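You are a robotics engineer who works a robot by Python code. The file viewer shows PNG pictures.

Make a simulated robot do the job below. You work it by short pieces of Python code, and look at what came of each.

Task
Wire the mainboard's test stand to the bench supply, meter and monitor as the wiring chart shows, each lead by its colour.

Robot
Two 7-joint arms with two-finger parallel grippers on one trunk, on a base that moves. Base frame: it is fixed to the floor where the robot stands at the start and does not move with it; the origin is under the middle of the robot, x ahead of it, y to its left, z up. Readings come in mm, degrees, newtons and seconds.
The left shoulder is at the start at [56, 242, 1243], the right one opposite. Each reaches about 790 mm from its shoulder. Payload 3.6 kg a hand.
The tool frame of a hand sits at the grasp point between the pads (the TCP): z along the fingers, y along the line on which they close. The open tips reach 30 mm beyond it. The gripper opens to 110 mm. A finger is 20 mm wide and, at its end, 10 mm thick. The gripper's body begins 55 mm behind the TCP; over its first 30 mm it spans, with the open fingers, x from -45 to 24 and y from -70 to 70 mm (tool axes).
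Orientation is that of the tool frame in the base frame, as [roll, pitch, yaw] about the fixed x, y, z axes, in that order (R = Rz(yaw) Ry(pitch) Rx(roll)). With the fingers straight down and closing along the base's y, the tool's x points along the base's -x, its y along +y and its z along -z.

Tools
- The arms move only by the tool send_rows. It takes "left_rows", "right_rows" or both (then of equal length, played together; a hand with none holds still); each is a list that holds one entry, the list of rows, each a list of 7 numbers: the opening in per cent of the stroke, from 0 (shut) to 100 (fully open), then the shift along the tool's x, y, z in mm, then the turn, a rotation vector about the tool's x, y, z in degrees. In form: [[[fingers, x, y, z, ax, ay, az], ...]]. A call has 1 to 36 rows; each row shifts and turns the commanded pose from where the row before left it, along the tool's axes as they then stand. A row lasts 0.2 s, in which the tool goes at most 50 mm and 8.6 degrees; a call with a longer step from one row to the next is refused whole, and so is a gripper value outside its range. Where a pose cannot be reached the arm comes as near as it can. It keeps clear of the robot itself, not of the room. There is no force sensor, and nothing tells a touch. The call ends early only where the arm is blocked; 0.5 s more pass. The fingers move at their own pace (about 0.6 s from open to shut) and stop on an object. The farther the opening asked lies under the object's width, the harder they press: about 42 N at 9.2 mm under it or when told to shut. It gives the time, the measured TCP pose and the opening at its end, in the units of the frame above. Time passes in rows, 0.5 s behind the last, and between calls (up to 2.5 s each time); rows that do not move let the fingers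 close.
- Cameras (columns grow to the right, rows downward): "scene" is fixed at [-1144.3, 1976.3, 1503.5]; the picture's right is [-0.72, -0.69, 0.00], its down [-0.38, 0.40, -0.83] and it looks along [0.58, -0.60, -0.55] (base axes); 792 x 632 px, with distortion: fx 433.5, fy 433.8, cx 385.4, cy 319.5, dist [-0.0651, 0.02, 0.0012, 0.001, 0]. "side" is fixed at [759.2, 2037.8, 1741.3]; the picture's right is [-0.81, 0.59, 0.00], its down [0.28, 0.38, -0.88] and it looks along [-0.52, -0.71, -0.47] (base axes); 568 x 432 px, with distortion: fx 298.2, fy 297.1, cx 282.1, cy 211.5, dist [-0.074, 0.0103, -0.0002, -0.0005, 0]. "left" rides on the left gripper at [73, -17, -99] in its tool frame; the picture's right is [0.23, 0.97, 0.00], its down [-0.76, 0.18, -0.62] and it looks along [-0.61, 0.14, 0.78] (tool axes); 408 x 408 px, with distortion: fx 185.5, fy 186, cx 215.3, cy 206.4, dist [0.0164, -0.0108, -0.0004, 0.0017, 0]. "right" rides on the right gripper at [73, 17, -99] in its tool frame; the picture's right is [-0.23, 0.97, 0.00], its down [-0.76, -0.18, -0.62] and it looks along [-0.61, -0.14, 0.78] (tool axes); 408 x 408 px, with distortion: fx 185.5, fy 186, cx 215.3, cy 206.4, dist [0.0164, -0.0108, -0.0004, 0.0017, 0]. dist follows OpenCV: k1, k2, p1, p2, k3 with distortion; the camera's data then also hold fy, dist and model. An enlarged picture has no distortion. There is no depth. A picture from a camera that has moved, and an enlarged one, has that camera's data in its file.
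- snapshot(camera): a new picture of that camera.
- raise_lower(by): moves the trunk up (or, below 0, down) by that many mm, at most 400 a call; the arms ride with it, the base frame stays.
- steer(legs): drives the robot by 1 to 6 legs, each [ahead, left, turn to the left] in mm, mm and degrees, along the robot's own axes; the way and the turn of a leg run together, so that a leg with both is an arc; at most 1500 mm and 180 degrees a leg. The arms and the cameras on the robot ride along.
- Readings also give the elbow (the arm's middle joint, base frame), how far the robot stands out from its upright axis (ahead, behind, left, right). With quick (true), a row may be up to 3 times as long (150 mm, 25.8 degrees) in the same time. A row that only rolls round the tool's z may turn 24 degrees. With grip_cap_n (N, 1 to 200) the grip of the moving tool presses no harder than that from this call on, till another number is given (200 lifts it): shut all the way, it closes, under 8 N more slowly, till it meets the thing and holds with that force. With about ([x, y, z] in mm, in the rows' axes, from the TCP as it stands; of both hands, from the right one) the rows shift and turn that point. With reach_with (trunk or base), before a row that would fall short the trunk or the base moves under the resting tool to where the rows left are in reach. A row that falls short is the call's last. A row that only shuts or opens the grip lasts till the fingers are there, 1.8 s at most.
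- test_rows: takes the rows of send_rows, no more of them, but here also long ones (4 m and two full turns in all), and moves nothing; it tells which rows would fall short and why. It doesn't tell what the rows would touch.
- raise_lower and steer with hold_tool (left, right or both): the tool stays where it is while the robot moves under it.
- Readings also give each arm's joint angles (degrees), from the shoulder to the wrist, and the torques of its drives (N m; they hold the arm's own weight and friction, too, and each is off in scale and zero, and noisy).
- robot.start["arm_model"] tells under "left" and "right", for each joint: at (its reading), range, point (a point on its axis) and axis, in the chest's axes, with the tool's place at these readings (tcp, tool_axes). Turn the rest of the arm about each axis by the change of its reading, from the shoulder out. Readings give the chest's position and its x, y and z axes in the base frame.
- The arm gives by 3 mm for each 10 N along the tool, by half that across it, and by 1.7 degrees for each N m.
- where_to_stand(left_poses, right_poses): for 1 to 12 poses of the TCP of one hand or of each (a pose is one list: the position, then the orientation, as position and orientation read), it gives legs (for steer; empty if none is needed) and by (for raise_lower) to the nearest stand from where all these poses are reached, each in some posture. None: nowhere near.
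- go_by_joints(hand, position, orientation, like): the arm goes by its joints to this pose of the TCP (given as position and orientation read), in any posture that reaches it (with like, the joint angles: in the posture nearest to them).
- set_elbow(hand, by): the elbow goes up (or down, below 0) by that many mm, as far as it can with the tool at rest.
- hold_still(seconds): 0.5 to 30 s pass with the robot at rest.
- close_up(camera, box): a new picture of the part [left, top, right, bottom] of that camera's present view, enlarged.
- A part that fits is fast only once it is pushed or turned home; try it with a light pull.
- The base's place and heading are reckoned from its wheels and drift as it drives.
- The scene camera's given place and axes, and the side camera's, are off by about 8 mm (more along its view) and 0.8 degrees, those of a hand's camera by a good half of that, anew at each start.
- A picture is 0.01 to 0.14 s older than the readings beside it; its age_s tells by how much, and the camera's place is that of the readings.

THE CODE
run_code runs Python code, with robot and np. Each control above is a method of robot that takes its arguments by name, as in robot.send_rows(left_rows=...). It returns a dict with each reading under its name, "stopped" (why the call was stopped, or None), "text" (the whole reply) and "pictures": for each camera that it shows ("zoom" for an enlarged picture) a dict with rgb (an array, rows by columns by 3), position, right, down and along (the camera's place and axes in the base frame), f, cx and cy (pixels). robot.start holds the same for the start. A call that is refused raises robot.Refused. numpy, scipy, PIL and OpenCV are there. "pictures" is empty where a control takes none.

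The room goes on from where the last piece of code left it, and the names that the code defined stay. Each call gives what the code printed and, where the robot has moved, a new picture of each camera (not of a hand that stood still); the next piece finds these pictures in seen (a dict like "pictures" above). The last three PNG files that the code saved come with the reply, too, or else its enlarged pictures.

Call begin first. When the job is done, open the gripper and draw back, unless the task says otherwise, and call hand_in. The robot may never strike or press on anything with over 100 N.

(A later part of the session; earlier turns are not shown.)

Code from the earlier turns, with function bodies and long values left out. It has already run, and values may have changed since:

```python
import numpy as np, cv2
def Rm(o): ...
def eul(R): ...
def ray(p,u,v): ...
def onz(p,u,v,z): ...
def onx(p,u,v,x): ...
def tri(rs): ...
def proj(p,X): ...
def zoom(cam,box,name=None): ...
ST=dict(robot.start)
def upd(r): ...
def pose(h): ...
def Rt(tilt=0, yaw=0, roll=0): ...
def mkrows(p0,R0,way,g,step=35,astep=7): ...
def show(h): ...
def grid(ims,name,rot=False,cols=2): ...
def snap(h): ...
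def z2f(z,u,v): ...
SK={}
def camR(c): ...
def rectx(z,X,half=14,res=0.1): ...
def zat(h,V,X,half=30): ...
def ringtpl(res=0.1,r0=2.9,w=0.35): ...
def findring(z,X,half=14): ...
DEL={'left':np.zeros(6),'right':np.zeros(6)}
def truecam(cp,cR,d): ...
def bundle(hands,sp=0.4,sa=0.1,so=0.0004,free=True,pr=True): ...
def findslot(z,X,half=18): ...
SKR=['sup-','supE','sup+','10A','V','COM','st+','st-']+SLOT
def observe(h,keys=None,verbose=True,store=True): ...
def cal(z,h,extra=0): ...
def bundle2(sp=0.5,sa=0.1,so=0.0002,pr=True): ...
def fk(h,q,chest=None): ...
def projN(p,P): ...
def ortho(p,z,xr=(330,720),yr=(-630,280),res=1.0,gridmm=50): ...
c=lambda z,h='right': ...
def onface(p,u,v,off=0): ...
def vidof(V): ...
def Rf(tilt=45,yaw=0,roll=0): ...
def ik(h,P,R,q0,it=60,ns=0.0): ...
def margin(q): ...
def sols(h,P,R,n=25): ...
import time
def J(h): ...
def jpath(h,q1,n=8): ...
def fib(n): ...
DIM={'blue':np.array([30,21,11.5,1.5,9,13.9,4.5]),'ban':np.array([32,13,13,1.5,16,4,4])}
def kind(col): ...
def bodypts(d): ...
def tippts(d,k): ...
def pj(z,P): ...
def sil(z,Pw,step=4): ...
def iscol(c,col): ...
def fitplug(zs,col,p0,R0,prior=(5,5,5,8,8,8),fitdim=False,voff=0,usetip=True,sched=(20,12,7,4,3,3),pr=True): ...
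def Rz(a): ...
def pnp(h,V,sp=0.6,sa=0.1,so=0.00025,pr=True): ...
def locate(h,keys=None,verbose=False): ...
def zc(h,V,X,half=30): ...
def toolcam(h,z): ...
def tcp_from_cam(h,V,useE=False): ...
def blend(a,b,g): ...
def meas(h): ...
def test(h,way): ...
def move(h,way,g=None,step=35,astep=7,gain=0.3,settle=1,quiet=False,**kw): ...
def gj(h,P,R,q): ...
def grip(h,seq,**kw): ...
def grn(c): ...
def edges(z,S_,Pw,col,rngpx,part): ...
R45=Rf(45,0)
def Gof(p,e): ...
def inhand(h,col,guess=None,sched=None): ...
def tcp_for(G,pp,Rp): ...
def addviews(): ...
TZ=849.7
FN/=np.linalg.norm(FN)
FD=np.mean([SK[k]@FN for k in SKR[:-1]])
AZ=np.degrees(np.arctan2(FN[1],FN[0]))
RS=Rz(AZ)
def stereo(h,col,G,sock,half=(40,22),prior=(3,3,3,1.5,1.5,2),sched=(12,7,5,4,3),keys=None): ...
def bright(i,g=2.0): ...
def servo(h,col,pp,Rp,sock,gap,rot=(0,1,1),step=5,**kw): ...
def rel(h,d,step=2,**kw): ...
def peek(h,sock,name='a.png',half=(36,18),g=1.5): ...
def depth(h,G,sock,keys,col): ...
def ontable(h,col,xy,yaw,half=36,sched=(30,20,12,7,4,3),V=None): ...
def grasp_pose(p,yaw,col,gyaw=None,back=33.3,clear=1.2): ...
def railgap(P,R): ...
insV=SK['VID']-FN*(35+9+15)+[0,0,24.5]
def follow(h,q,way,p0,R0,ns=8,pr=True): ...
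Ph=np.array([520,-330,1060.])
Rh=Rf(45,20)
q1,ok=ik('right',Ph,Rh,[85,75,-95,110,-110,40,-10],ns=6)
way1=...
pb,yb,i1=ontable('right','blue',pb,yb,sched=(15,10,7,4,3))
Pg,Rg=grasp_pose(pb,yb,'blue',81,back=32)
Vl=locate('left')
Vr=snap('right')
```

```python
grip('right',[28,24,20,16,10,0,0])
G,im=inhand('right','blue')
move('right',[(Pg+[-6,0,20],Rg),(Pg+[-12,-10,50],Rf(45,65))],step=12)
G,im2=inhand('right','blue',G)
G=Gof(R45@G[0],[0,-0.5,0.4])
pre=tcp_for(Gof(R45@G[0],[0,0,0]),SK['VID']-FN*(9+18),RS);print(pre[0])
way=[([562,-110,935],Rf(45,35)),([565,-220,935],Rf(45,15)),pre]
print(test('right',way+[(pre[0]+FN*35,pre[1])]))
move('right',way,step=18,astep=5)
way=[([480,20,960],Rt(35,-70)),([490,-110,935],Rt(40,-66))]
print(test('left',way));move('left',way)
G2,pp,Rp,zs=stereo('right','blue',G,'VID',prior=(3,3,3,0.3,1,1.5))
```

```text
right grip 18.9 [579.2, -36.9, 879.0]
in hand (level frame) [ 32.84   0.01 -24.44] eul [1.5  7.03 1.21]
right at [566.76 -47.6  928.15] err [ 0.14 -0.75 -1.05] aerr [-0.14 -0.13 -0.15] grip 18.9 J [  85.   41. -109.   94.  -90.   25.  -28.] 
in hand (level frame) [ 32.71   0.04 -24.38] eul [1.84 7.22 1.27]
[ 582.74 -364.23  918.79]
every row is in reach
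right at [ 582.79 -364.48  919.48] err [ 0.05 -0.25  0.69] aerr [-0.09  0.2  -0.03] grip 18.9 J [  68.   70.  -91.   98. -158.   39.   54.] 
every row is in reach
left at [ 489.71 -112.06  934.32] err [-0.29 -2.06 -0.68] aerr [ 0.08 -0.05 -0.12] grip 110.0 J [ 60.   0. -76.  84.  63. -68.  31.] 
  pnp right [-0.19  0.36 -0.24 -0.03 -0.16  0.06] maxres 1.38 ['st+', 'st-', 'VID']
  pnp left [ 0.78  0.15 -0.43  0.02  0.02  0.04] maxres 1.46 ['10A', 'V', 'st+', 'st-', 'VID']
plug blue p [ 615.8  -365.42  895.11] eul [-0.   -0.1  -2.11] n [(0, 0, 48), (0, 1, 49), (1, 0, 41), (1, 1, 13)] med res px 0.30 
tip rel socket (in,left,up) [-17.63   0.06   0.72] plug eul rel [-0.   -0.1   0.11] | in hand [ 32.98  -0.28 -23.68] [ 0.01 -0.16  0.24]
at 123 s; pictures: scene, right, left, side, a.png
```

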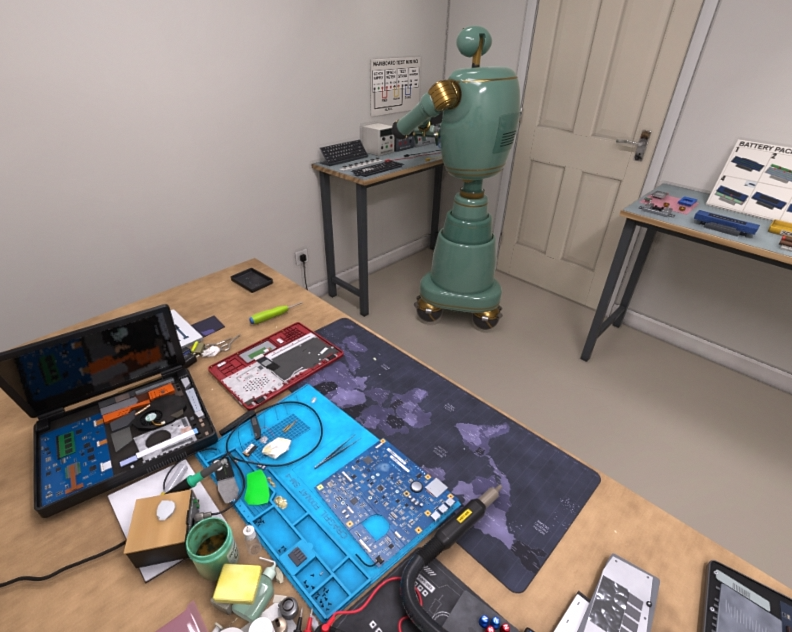

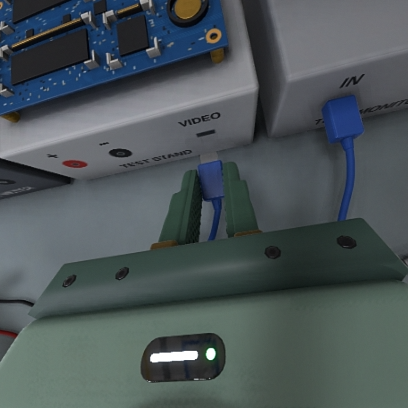

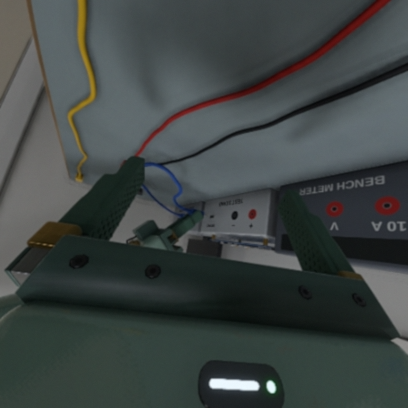

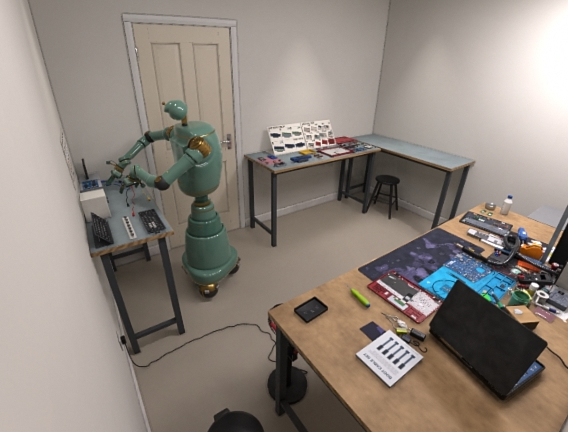

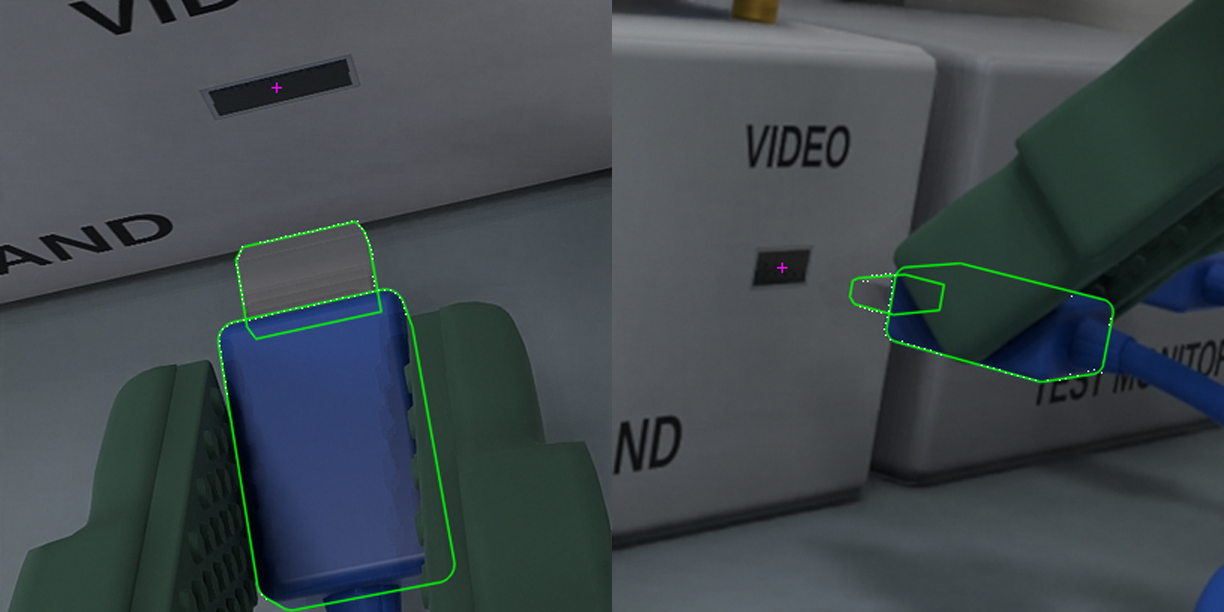

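```python
def refit(pr=False):
    global FN,FD,AZ,RS
    addviews();D,P,E=bundle2(pr=pr);print('moved',{k:(P[k]-SK[k]).round(2).tolist() for k in P},D)
    DEL.update(D);SK.update(P)
    Y=np.array([SK[k] for k in SKR]);k_=np.polyfit(Y[:-1,1],Y[:-1,0],1)[0];FN=np.array([1,-k_,0]);FN/=np.linalg.norm(FN);FD=np.mean([SK[k]@FN for k in SKR[:-1]]);AZ=np.degrees(np.arctan2(FN[1],FN[0]));RS=Rz(AZ)
t0=time.time();refit();print(time.time()-t0)
def stereo(h,col,G,sock,half=(40,22),prior=(3,3,3,0.3,1,1.5),sched=(12,7,5,4,3),keys=None,anchor=True,usetip=True):
    o='left' if h=='right' else 'right'
    Vh=locate(h,keys);Vo=locate(o,keys)
    p,R=tcp_from_cam(h,Vh,True);p0=p+R@G[0];R0=R@G[1]
    c=p0+R0@[2,0,0]
    zs=[zc(h,Vh,c,half[0]),zc(o,Vo,c,half[1])]
    for z,V in zip(zs,[Vh,Vo]):
        ob=dict(V['obs'])
        if anchor and sock in ob:
            d=ob[sock]*z['f']+[z['cx'],z['cy']]-pj(z,SK[sock][None])[0];z['cx']+=d[0];z['cy']+=d[1];print('   anchor px',d)
    pp,Rp,_,ims=fitplug(zs,col,p0,R0,prior=prior,sched=sched,usetip=usetip)
    Gn=(R.T@(pp-p),R.T@Rp);l=DIM[kind(col)][4]
    tip=RS.T@(pp+Rp@[l,0,0]-SK[sock])
    print('tip rel socket (in,left,up)',tip,'plug eul rel',eul(RS.T@Rp),'| in hand',R45@Gn[0],eul(R45@Gn[1]))
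    for z,im in zip(zs,ims):
        u,v=pj(z,SK[sock][None])[0];cv2.drawMarker(im,(int(round(u)),int(round(v))),(255,0,255),cv2.MARKER_CROSS,7,1)
    up=lambda i:cv2.resize(bright(i,1.3),None,fx=1.5,fy=1.5,interpolation=cv2.INTER_CUBIC)
    grid([up(ims[0]),up(ims[1][::-1,::-1])],'a.png')
    return Gn,pp,Rp,zs
G2,pp,Rp,zs=stereo('right','blue',G2,'VID')
```

```text
moved {'10A': [-0.06, 0.29, 0.01], 'COM': [-0.04, 0.19, -0.03], 'IN': [0.2, -0.7, -0.31], 'OUT': [0.29, -1.09, -0.37], 'V': [-0.09, 0.22, -0.01], 'VID': [0.09, -0.24, -0.2], 'st+': [0.02, 0.06, -0.1], 'st-': [-0.01, 0.02, -0.09], 'sup+': [-0.08, 0.33, 0.04], 'sup-': [-0.05, 0.41, 0.07], 'supE': [-0.06, 0.36, 0.05]} {'left': array([-0.27, -4.66, -0.58, -0.08, -0.33, -0.46]), 'right': array([ 1.38,  1.38, -0.49, -0.24,  0.4 , -0.04])}
8.769396781921387
  pnp right [-0.65  0.54 -0.1  -0.04 -0.07 -0.  ] maxres 0.17 ['st-', 'VID']
  pnp left [ 0.41  0.07 -0.73  0.05  0.06  0.05] maxres 0.55 ['10A', 'V', 'st+', 'st-', 'VID']
   anchor px [-0.01 -0.07]
   anchor px [ 0.08 -0.1 ]
plug blue p [ 615.85 -365.24  895.13] eul [-0.14 -0.23 -1.96] n [(0, 0, 48), (0, 1, 51), (1, 0, 40), (1, 1, 11)] med res px 0.21 
tip rel socket (in,left,up) [-17.69   0.51   0.96] plug eul rel [-0.14 -0.23  0.23] | in hand [ 33.15  -0.18 -23.44] [-0.03 -0.3   0.34]
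at 123 s; pictures: a.png
```

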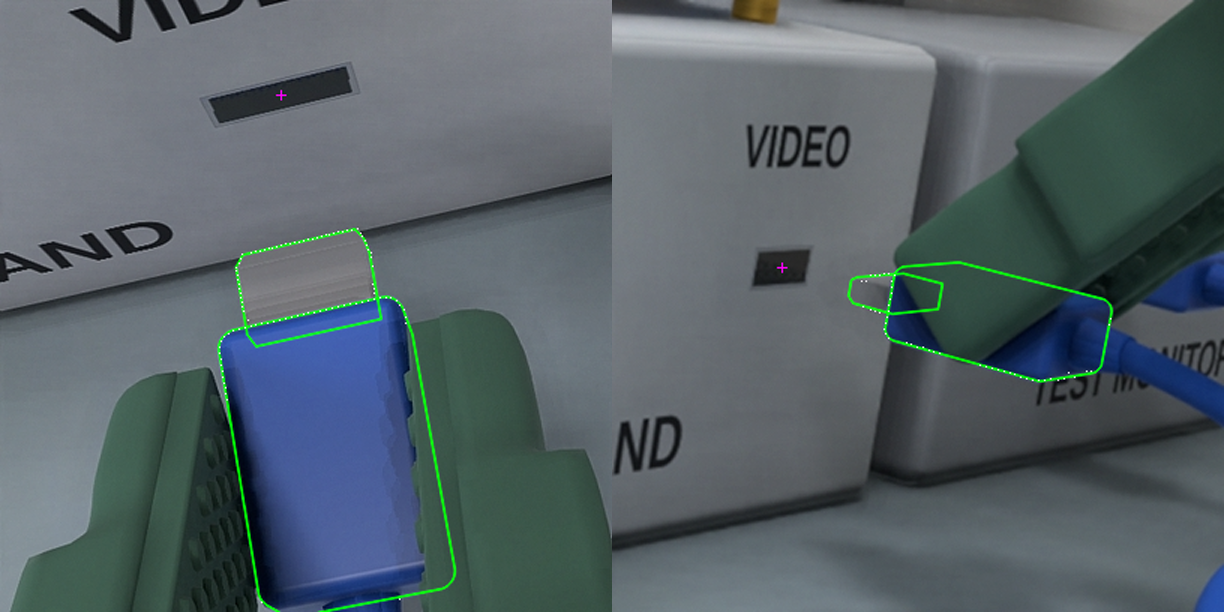

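```python
G=G2
servo('right','blue',pp,Rp,'VID',6,rot=(0,0.7,0.7))
G2,pp,Rp,zs=stereo('right','blue',G,'VID',sched=(7,5,4,3))
```

```text
right at [ 595.64 -364.78  918.21] err [1.15 0.37 0.06] aerr [-0.08 -0.04  0.04] grip 18.9 J [  69.   69.  -90.   95. -156.   38.   52.] 
  pnp right [ 0.26  0.2   0.07 -0.02  0.02  0.01] maxres 0.05 ['VID']
  pnp left [ 0.51  0.08 -0.7   0.06  0.04  0.06] maxres 0.51 ['10A', 'V', 'st+', 'st-', 'OUT']
   anchor px [-0.02 -0.02]
plug blue p [ 628.11 -366.21  894.95] eul [-0.23 -0.03 -1.92] n [(0, 0, 49), (0, 1, 54), (1, 0, 43), (1, 1, 19)] med res px 0.21 
tip rel socket (in,left,up) [-5.4   0.02  0.74] plug eul rel [-0.23 -0.03  0.27] | in hand [ 32.99  -0.24 -23.04] [-0.09 -0.2   0.4 ]
at 124 s; pictures: scene, right, side, a.png
```

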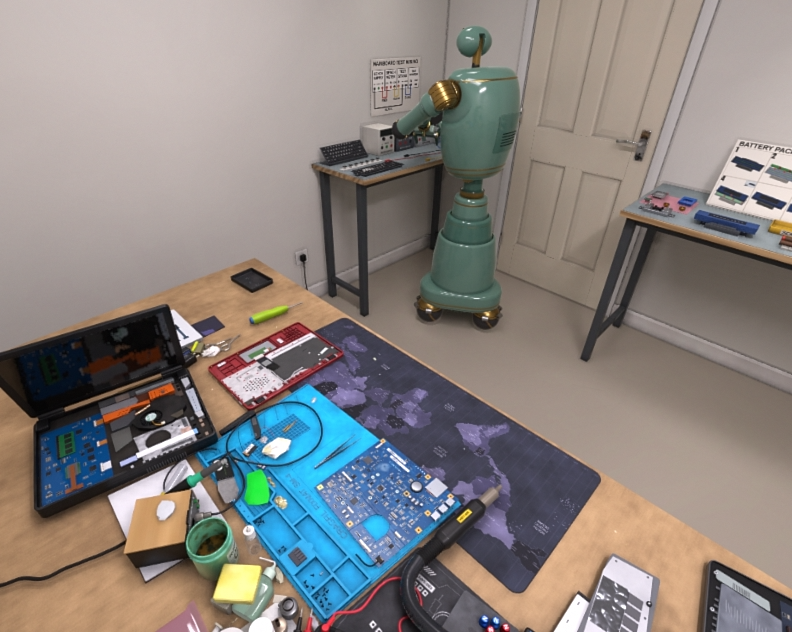

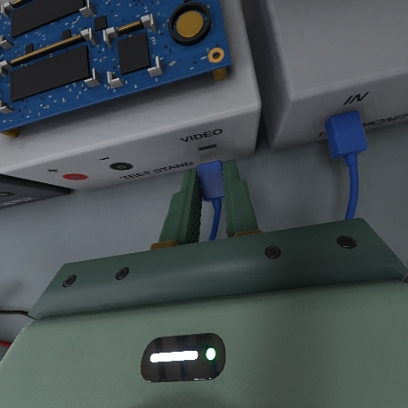

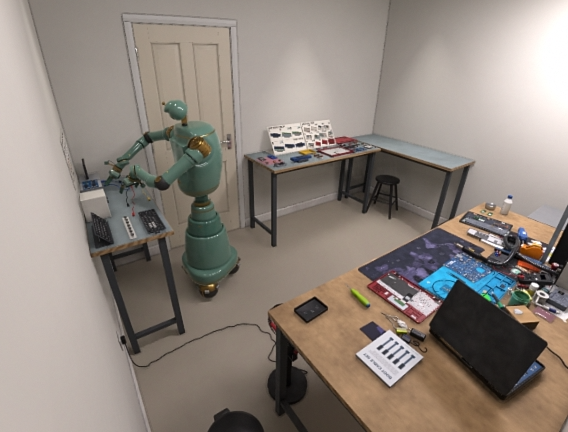

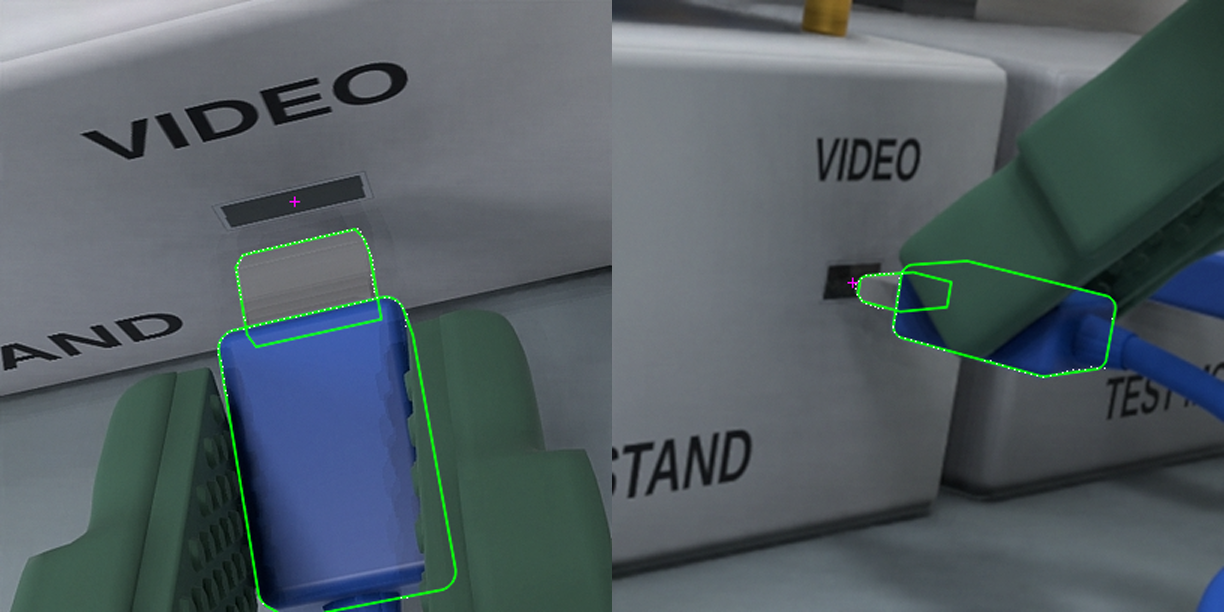

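```python
rel('right',[3,0,-0.7],settle=1)
rel('right',[9,0,0],step=1.3,settle=1)
print(np.array(ST['right_joint torques']))
peek('right','VID')
```

```text
right at [ 597.55 -364.49  917.34] err [-0.29  0.66 -0.13] aerr [-0.02 -0.04  0.11] grip 18.9 J [  69.   68.  -90.   94. -155.   38.   51.] 
right at [ 604.18 -365.18  917.79] err [-2.64  0.31  0.31] aerr [-0.01  0.18  0.1 ] grip 18.9 J [  72.   67.  -94.   93. -154.   37.   51.] 
[15.17  5.13  5.82  0.78 -0.84 -0.91 -0.07]
at 127 s; pictures: scene, right, side, a.png
```

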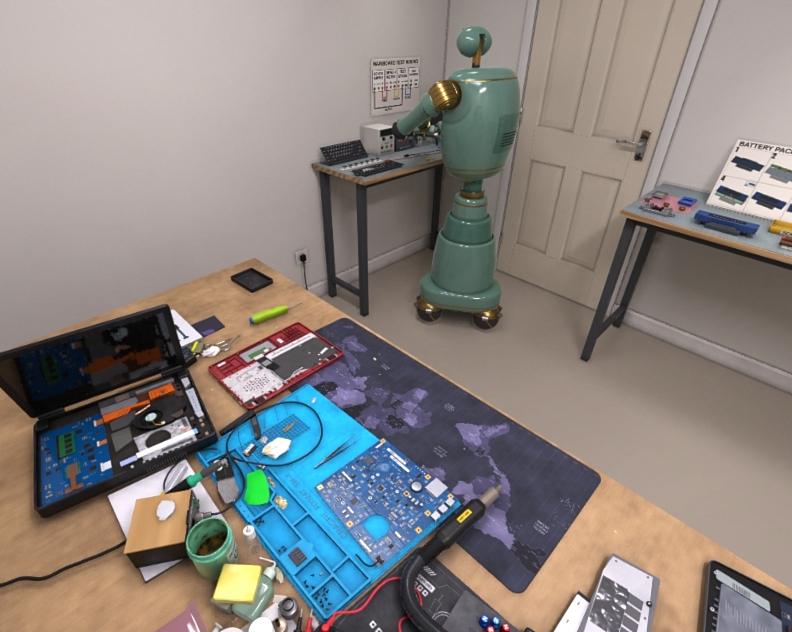

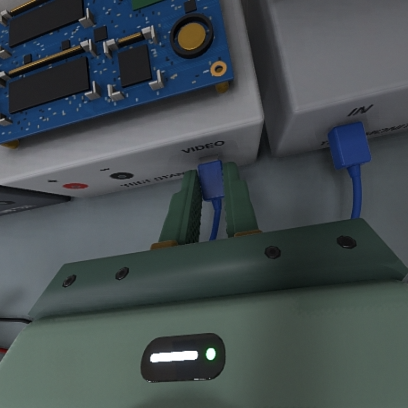

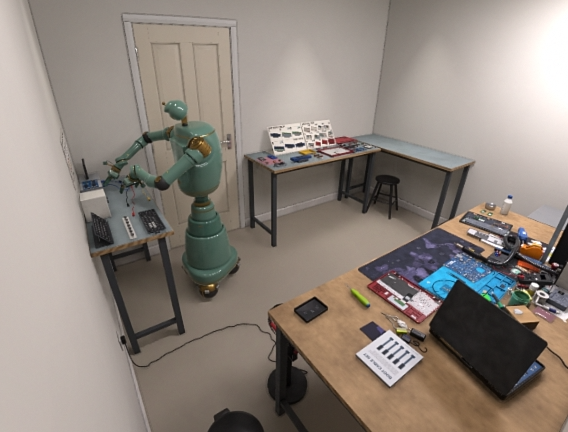

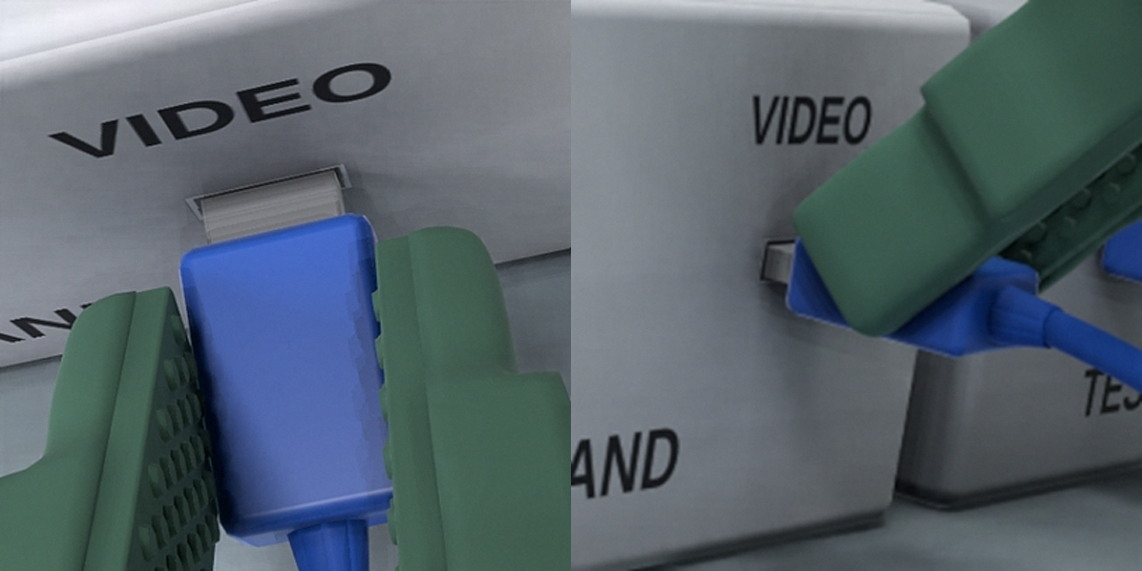

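```python
K=['st-','st+','COM','V','10A','OUT']
rel('right',[8.5,0,0],step=1.2,settle=1)
G2,pp,Rp,zs=stereo('right','blue',G2,'VID',sched=(7,5,4,3),keys=K,usetip=False)
rel('right',[1.0,0,0],step=1,settle=1)
peek('right','VID','b.png')
rel('right',[-8.0,0,0],step=1.5,settle=1)
G3,pp,Rp,zs=stereo('right','blue',G2,'VID',sched=(7,5,4,3),keys=K,usetip=False)
```

```text
right at [ 609.61 -365.52  917.96] err [-5.71  0.3   0.49] aerr [-0.05  0.59  0.03] grip 18.8 J [  72.   66.  -94.   91. -151.   37.   49.] 
  pnp left [-0.23  0.24 -0.9  -0.04 -0.04  0.02] maxres 0.5 ['st-', 'st+', 'V', '10A', 'OUT']
plug blue p [ 642.41 -367.23  894.35] eul [-0.25  0.78 -2.18] n [(0, 0, 49), (1, 0, 25)] med res px 0.28 
tip rel socket (in,left,up) [ 8.92 -0.5   0.02] plug eul rel [-0.25  0.78  0.  ] | in hand [ 33.03  -0.36 -23.01] [-0.15  0.07  0.08]
right at [ 609.59 -365.48  918.06] err [-6.73  0.37  0.58] aerr [-0.05  0.6   0.02] grip 18.8 J [  72.   66.  -94.   91. -151.   37.   49.] 
right at [ 609.15 -365.26  917.63] err [0.83 0.29 0.16] aerr [-0.09 -0.09  0.11] grip 18.8 J [  72.   66.  -93.   92. -153.   37.   51.] 
  pnp right [-0.18 -0.53 -0.15  0.04 -0.02  0.02] maxres 0.1 ['st-']
  pnp left [ 0.57 -0.2  -1.17  0.09  0.06  0.04] maxres 0.51 ['st-', 'st+', 'V', '10A', 'OUT']
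plug blue p [ 642.64 -366.76  894.59] eul [-0.38 -0.31 -2.18] n [(0, 0, 47), (1, 0, 20)] med res px 0.28 
tip rel socket (in,left,up) [ 9.14 -0.02  0.43] plug eul rel [-0.38 -0.31  0.  ] | in hand [ 33.05  -0.38 -23.02] [-0.21 -0.4   0.09]
at 131 s; pictures: scene, right, side, b.png, a.png
```

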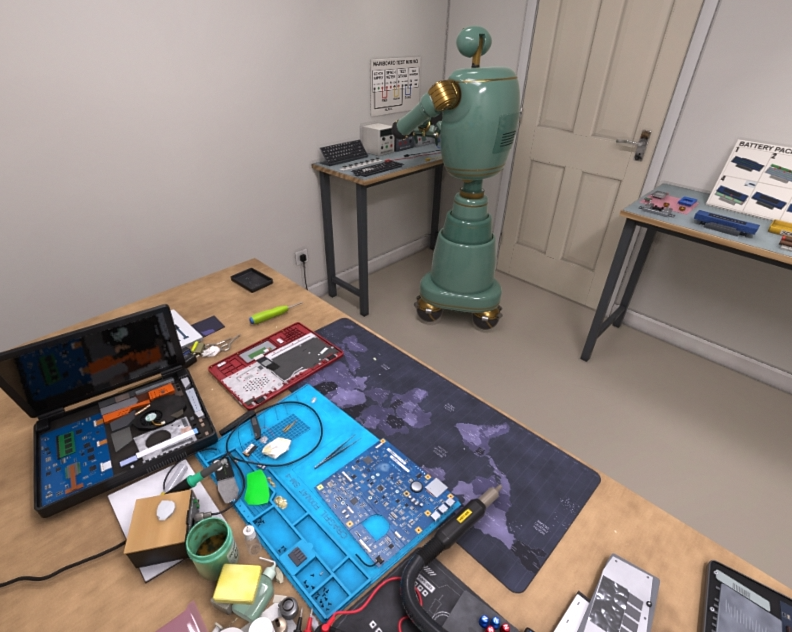

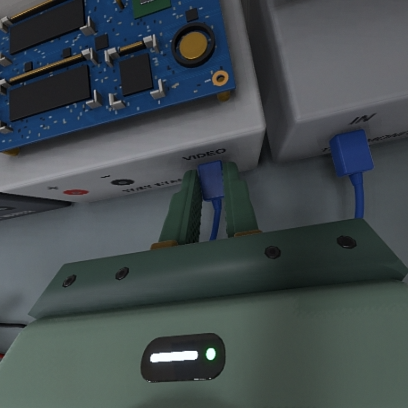

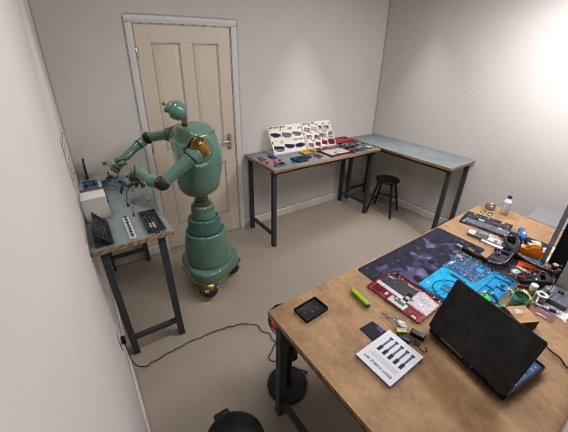

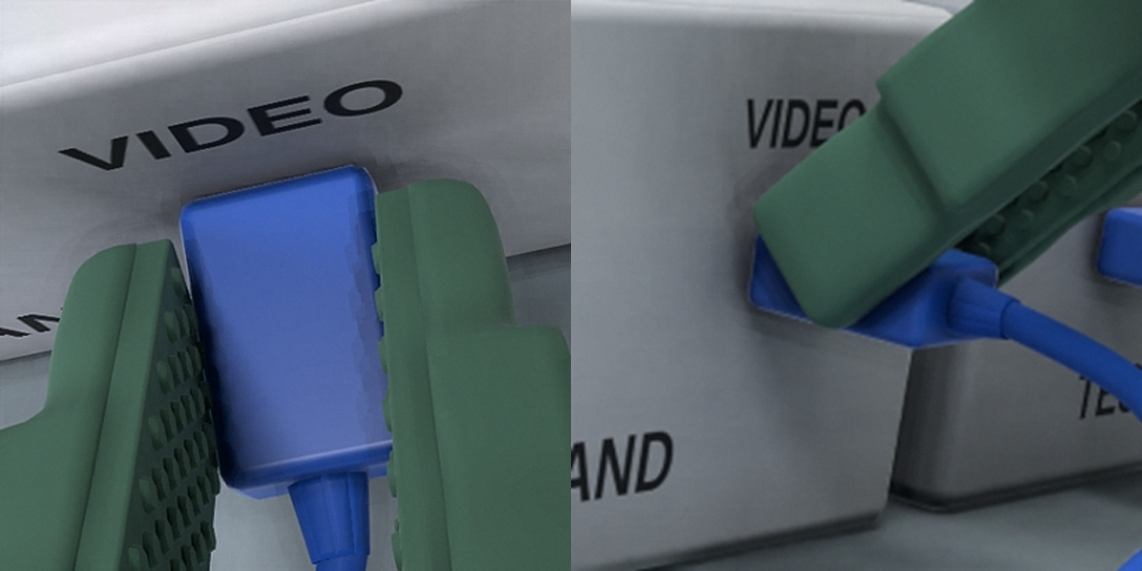

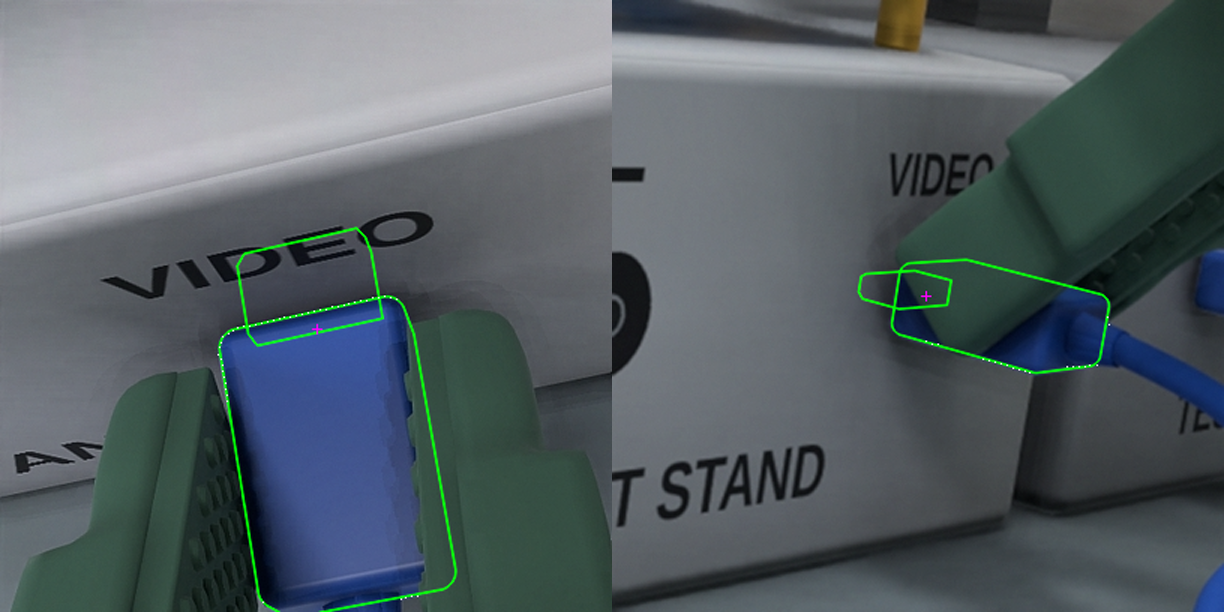

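```python
rel('right',[1.0,0,0],step=1,settle=0)
grip('right',[10,16,20,26,32,32])
rel('right',[-12,0,22],step=8,gain=0.3)
peek('right','VID','b.png',half=(45,18))
move('left',[([480,20,980],Rt(35,-70)),([470,120,1020],Rt(28,-70))])
way=[([560,-380,1000],Rf(45,5)),([510,-400,1050],Rf(45,10))]
print(test('right',way));move('right',way)
Ph=np.array([490,-400,1060.]);Rh=Rf(45,-20)
q1,ok=ik('right',Ph,Rh,[100,85,-110,115,65,-55,-110],ns=4);print(ok,np.round(q1));jpath('right',q1,6)
```

```text
right at [ 609.15 -365.29  917.63] err [-0.18  0.3   0.15] aerr [-0.04 -0.01  0.14] grip 18.8 J [  72.   66.  -93.   92. -153.   37.   51.] 
right grip 35.0 [609.8, -366.2, 919.5]
right at [ 597.   -365.71  940.18] err [-0.34 -0.58  0.7 ] aerr [0.05 0.17 0.13] grip 35.0 J [  74.   70.  -92.   97. -152.   40.   48.] 
left at [ 470.11  120.33 1019.64] err [ 0.11  0.33 -0.36] aerr [-0.05  0.17  0.08] grip 110.0 J [ 71.  38. -72. 118.  97. -86.  30.] 
every row is in reach
right at [ 510.36 -398.67 1050.56] err [0.36 1.33 0.56] aerr [-0.28 -0.08  0.13] grip 35.0 J [  82.   94.  -88.  114. -118.   41.    8.] 
True [ 92.  92. -96. 127.  62. -71. -91.]
0.0 tcp [ 510. -398. 1051.] cam [ 495. -418. 1173.] wrist [ 378. -421. 1185.] elb [ 104. -495. 1241.]
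0.17 tcp [ 523. -332. 1093.] cam [ 491. -383. 1201.] wrist [ 377. -410. 1186.] elb [ 106. -495. 1240.]
0.33 tcp [ 539. -311. 1146.] cam [ 482. -380. 1233.] wrist [ 375. -398. 1188.] elb [ 107. -495. 1240.]
0.5 tcp [ 554. -332. 1177.] cam [ 474. -395. 1248.] wrist [ 373. -387. 1189.] elb [ 109. -495. 1239.]
0.67 tcp [ 559. -371. 1167.] cam [ 470. -412. 1243.] wrist [ 370. -376. 1191.] elb [ 111. -495. 1239.]
0.83 tcp [ 539. -399. 1120.] cam [ 468. -419. 1220.] wrist [ 367. -365. 1193.] elb [ 113. -495. 1238.]
1.0 tcp [ 490. -400. 1060.] cam [ 467. -410. 1182.] wrist [ 364. -354. 1194.] elb [ 115. -495. 1238.]
at 138 s; pictures: scene, right, left, side, b.png
```

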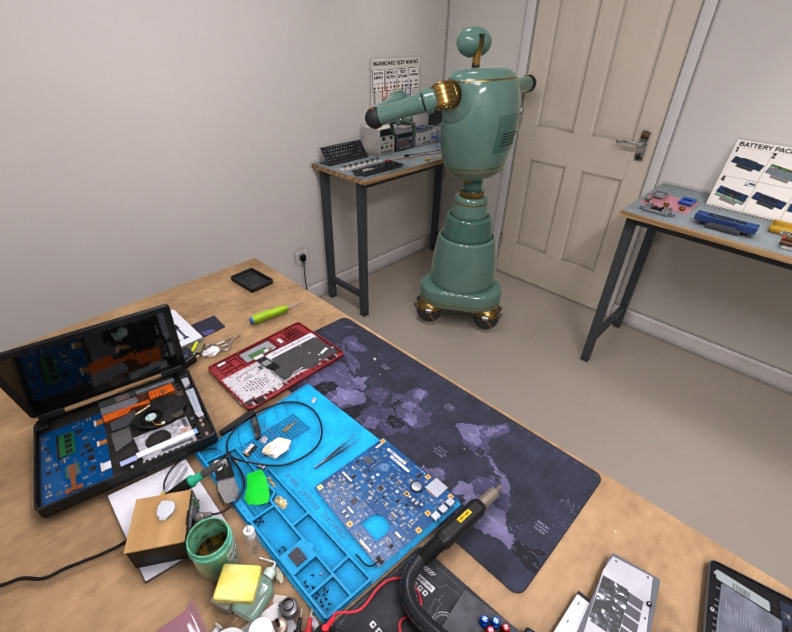

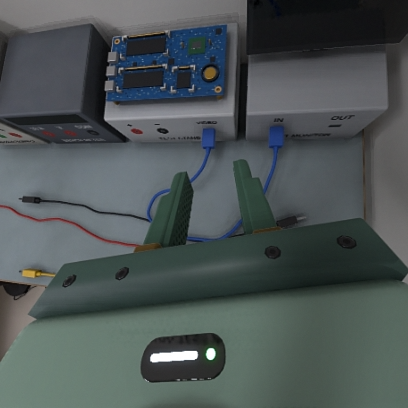

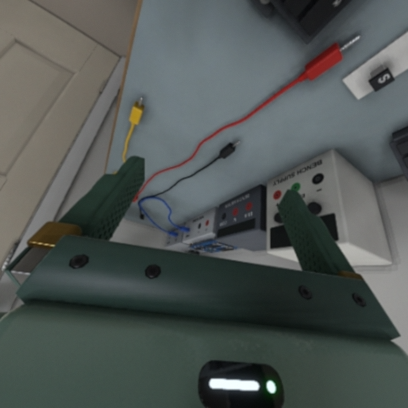

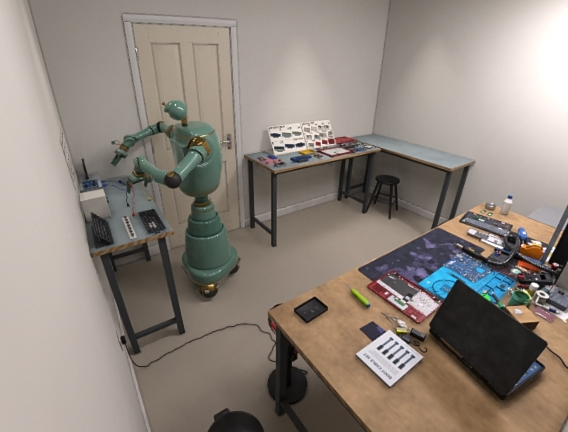

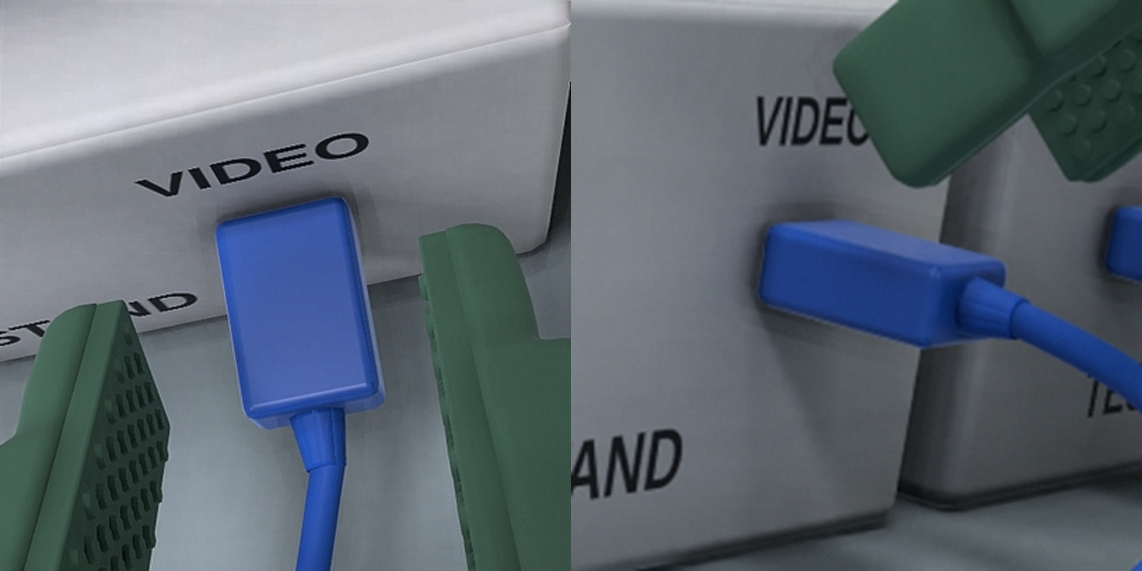

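```python
gj('right',Ph,Rh,q1)
way=[([480,-330,1010],Rf(45,-95))]
print(test('right',way));move('right',way,g=100)
Vr=locate('right');Vl=locate('left')
a=zc('right',Vr,[500,-440,860],50);b=zc('left',Vl,[520,-350,870],25)
grid([a,b['rgb'][::-1,::-1],ortho(cal(Vr,'right',Vr['E']),TZ+4,xr=(340,660),yr=(-600,-280),res=0.8)],'a.png',cols=3)
```

```text
right pos [ 489.9 -400.1 1059.2] ori [-179.8  -44.9  -20.2] grip 35.0 J [ 68.8  91.8 -73.2 126.7  61.6 -70.1 -90.2] elbow [114.1, -495.4, 1242.6]
every row is in reach
right at [ 480.68 -331.08 1010.57] err [ 0.68 -1.08  0.57] aerr [-0.31 -0.15 -0.13] grip 109.8 J [  95.   51. -108.  106.  122. -148.   30.] 
  pnp right [ 0.03  0.41  0.24 -0.08  0.02 -0.03] maxres 0.1 ['OUT']
  pnp left [-0.63 -0.49 -0.96  0.01 -0.01 -0.11] maxres 0.8 ['sup-', 'supE', 'sup+', '10A', 'V', 'COM', 'st+', 'OUT']
at 145 s; pictures: scene, right, side, a.png
```

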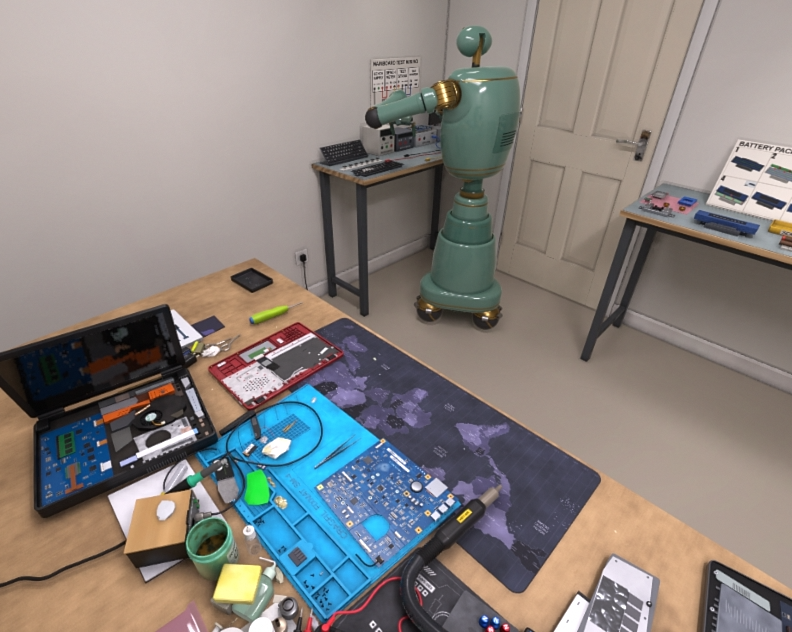

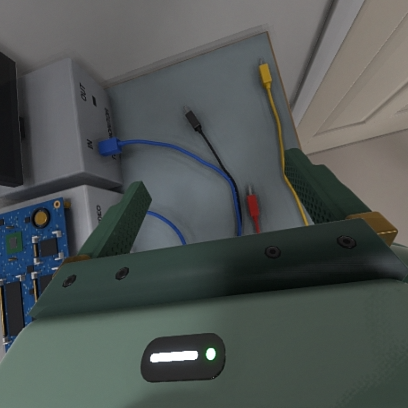

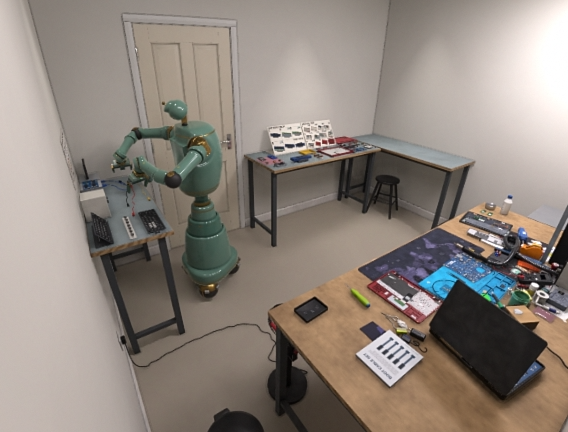

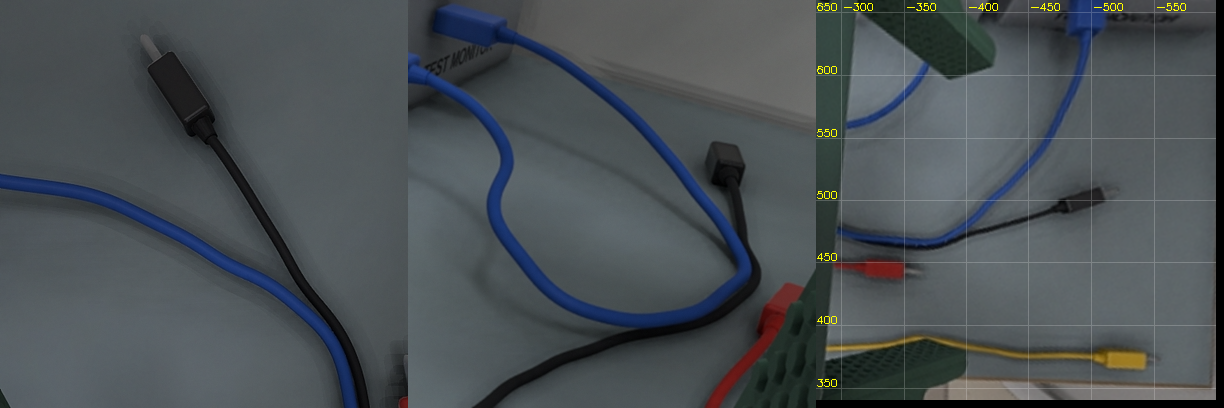

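```python
pk,yk,i1=ontable('right','black',(505,-508),-72,V=Vr)
Pg,Rg=grasp_pose(pk,yk,'black');print(Pg)
insV=SK['st-']-FN*(33+16+15)+[0,0,23.5]
print(test('right',[(Pg+[0,0,30],Rg),(Pg,Rg),(Pg+[0,0,90],Rg),([520,-370,990],Rf(45,-35)),(insV,Rf(45,AZ)),(insV+FN*38,Rf(45,AZ))]))
move('right',[(Pg+[0,0,60],Rg),(Pg+[0,0,28],Rg)],g=26)
Vr=locate('right',['OUT'])
pk,yk,i2=ontable('right','black',pk,yk,V=Vr,sched=(15,10,7,4,3),half=40)
grid([i1,i2],'a.png')
```

```text
plug black p [ 502.88 -503.01  856.2 ] eul [ -0.02  -0.01 -69.99] n [(0, 0, 38), (0, 1, 13)] med res px 0.77 
[ 491.48 -471.72  879.2 ]
every row is in reach
right at [ 492.18 -472.48  906.35] err [ 0.7  -0.76 -0.85] aerr [-0.05  0.11  0.15] grip 28.1 J [ 72.  69. -98.  99.  60. -95. -32.] 
  pnp right [ 0.09 -0.53 -0.23  0.05 -0.01  0.03] maxres 0.1 ['OUT']
plug black p [ 502.14 -503.7   856.2 ] eul [ -0.    -0.01 -71.98] n [(0, 0, 5), (0, 1, 25)] med res px 0.22
at 147 s; pictures: scene, right, side, a.png
```

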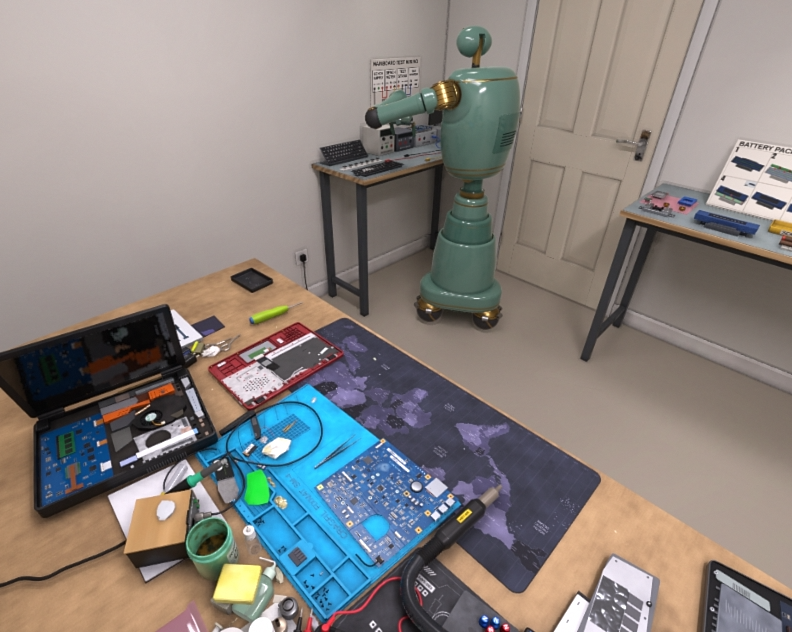

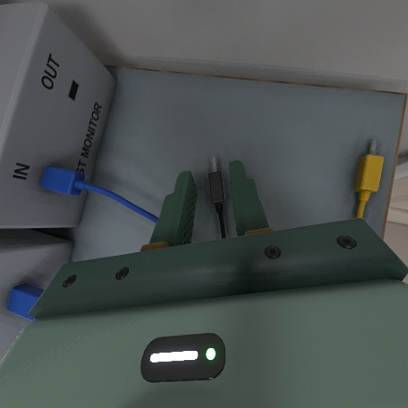

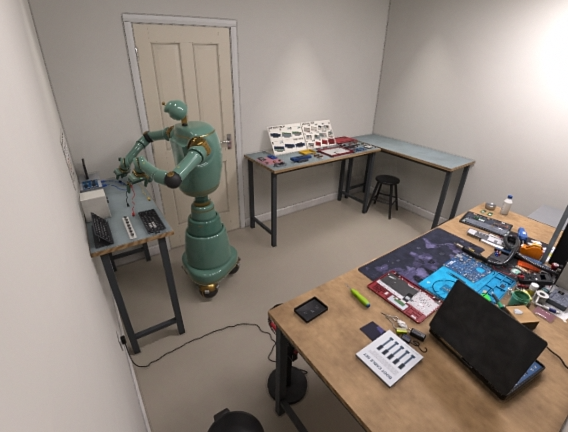

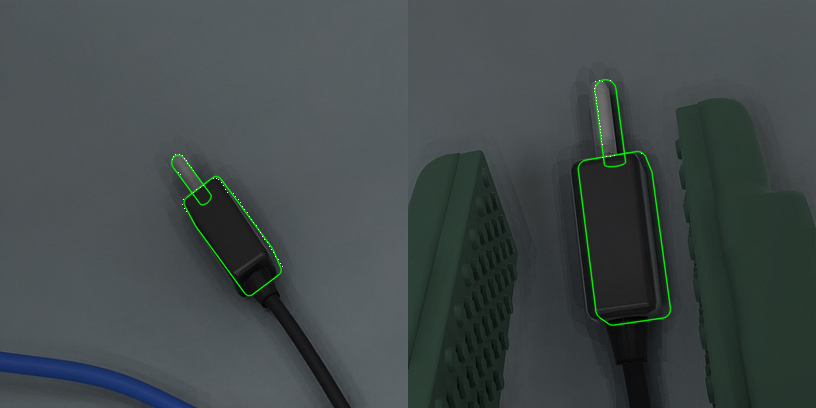

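```python
def edges(z,S_,Pw,col,rngpx,part):
    a=S_[:,0].astype(int);b=S_[:,1].astype(int);t=S_[:,2:3];n=S_[:,3:5]
    if part==1: rngpx=min(rngpx,3)
    uv=pj(z,Pw[a]*(1-t)+Pw[b]*t);s=np.arange(-rngpx-4,rngpx+4.01,0.5)
    X=uv[:,None,:]+s[None,:,None]*n[:,None,:]
    im=z['sm']
    pr=cv2.remap(im,X[...,0].astype('f4'),X[...,1].astype('f4'),cv2.INTER_LINEAR)
    ins=(X.min(1).min(1)>1)&(X.max(1).max(1)<im.shape[0]-2)
    g=np.zeros(pr.shape[:2]);g[:,2:-2]=np.linalg.norm(pr[:,4:]-pr[:,:-4],axis=2)
    ci=np.roll(pr,6,1);co=np.roll(pr,-6,1);co2=np.roll(pr,-8,1)
    if part==0 and col=='black':
        ok=(ci.max(-1)<75)&~grn(ci)&(ci[...,2]<ci[...,0]*1.25+3)&(co.mean(-1)-ci.mean(-1)>7)&(co2.mean(-1)-ci.mean(-1)>7)&~grn(co)&~grn(co2)
    elif part==0: ok=iscol(ci,col)&~iscol(co,col)&~grn(co)&~grn(co2)&(co2.max(-1)>42)
    elif col=='black': ok=~grn(co)&~grn(ci)
    else: ok=~iscol(ci,col)&~iscol(co,col)&~grn(co)&~grn(ci)
    ok[:,:8]=False;ok[:,-8:]=False
    pk=(g>=np.roll(g,1,1))&(g>=np.roll(g,-1,1))
    sc=g*ok*pk*np.exp(-(s/rngpx)**2/2);k=sc.argmax(1);I=np.arange(len(k));good=ins&(sc[I,k]>(8 if part==0 else 9))
    k=np.clip(k,3,len(s)-4);w=np.stack([g[I,k+j] for j in range(-3,4)],1)**2
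    off=s[k]+(w*np.arange(-3,4)*0.5).sum(1)/(w.sum(1)+1e-9)
    return S_[good],(uv+off[:,None]*n)[good]
pk,yk,i2=ontable('right','black',pk,yk,V=Vr,sched=(15,10,9,8,7,4,3),half=40)
# refine banana size on the yellow plug, seen from two places
zy=zc('right',Vr,[374,-525,856],35)
py,Ry,dy,ims=fitplug([zy],'yellow',np.array([373,-540,TZ+6.5]),Rz(-92),prior=(8,8,0.2,0.3,0.3,10),fitdim=True,sched=(40,30,20,12,8,7,4,3))
grid([i2,ims[0]],'a.png')
```

```text
plug black p [ 503.41 -503.28  856.19] eul [ -0.    -0.02 -72.07] n [(0, 0, 60), (0, 1, 51)] med res px 0.10 
plug yellow p [ 374.39 -535.96  856.2 ] eul [ -0.01   0.01 -92.43] n [(0, 0, 86), (0, 1, 63)] med res px 0.07 dims [29.73 13.23 12.27  1.97 15.67  4.03  4.  ] voff [-0.  0.]
at 147 s; pictures: a.png
```

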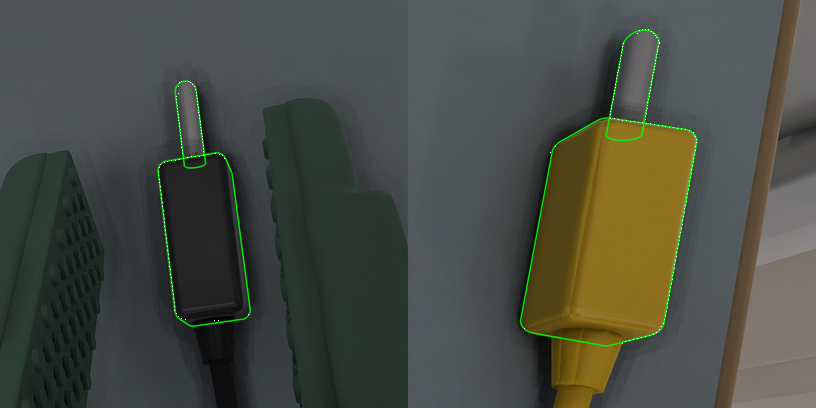

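```python
DIM['ban']=np.array([29.7,12.8,12.8,2,16,4,4])
Pg,Rg=grasp_pose(pk,yk,'black')
move('right',[(Pg+[0,0,12],Rg),(Pg,Rg)],step=6)
grip('right',[21,17,13,9,0,0])
G,im=inhand('right','black',Gof([33.3,0,-23.1],[0,0,0]),sched=(15,10,8,7,4,3))
move('right',[(Pg+[0,0,25],Rg),(Pg+[0,15,80],Rg)],step=14)
G,im2=inhand('right','black',G)
grid([im,im2],'a.png')
```

```text
right at [ 494.09 -471.83  879.69] err [ 0.94 -0.24  0.49] aerr [-0.14  0.28  0.14] grip 28.1 J [ 70.  65. -98.  94.  59. -94. -30.] 
right grip 11.7 [494.0, -471.1, 879.7]
in hand (level frame) [ 33.92  -0.11 -24.05] eul [ 0.09 -1.78  0.15]
right at [ 491.75 -455.81  959.37] err [-1.4   0.78  0.17] aerr [ 0.09 -0.19  0.17] grip 11.7 J [  76.   71.  -93.  105.   70. -108.  -29.] 
in hand (level frame) [ 33.95  -0.05 -24.08] eul [ 0.38 -1.74 -0.55]
at 152 s; pictures: scene, right, side, a.png
```

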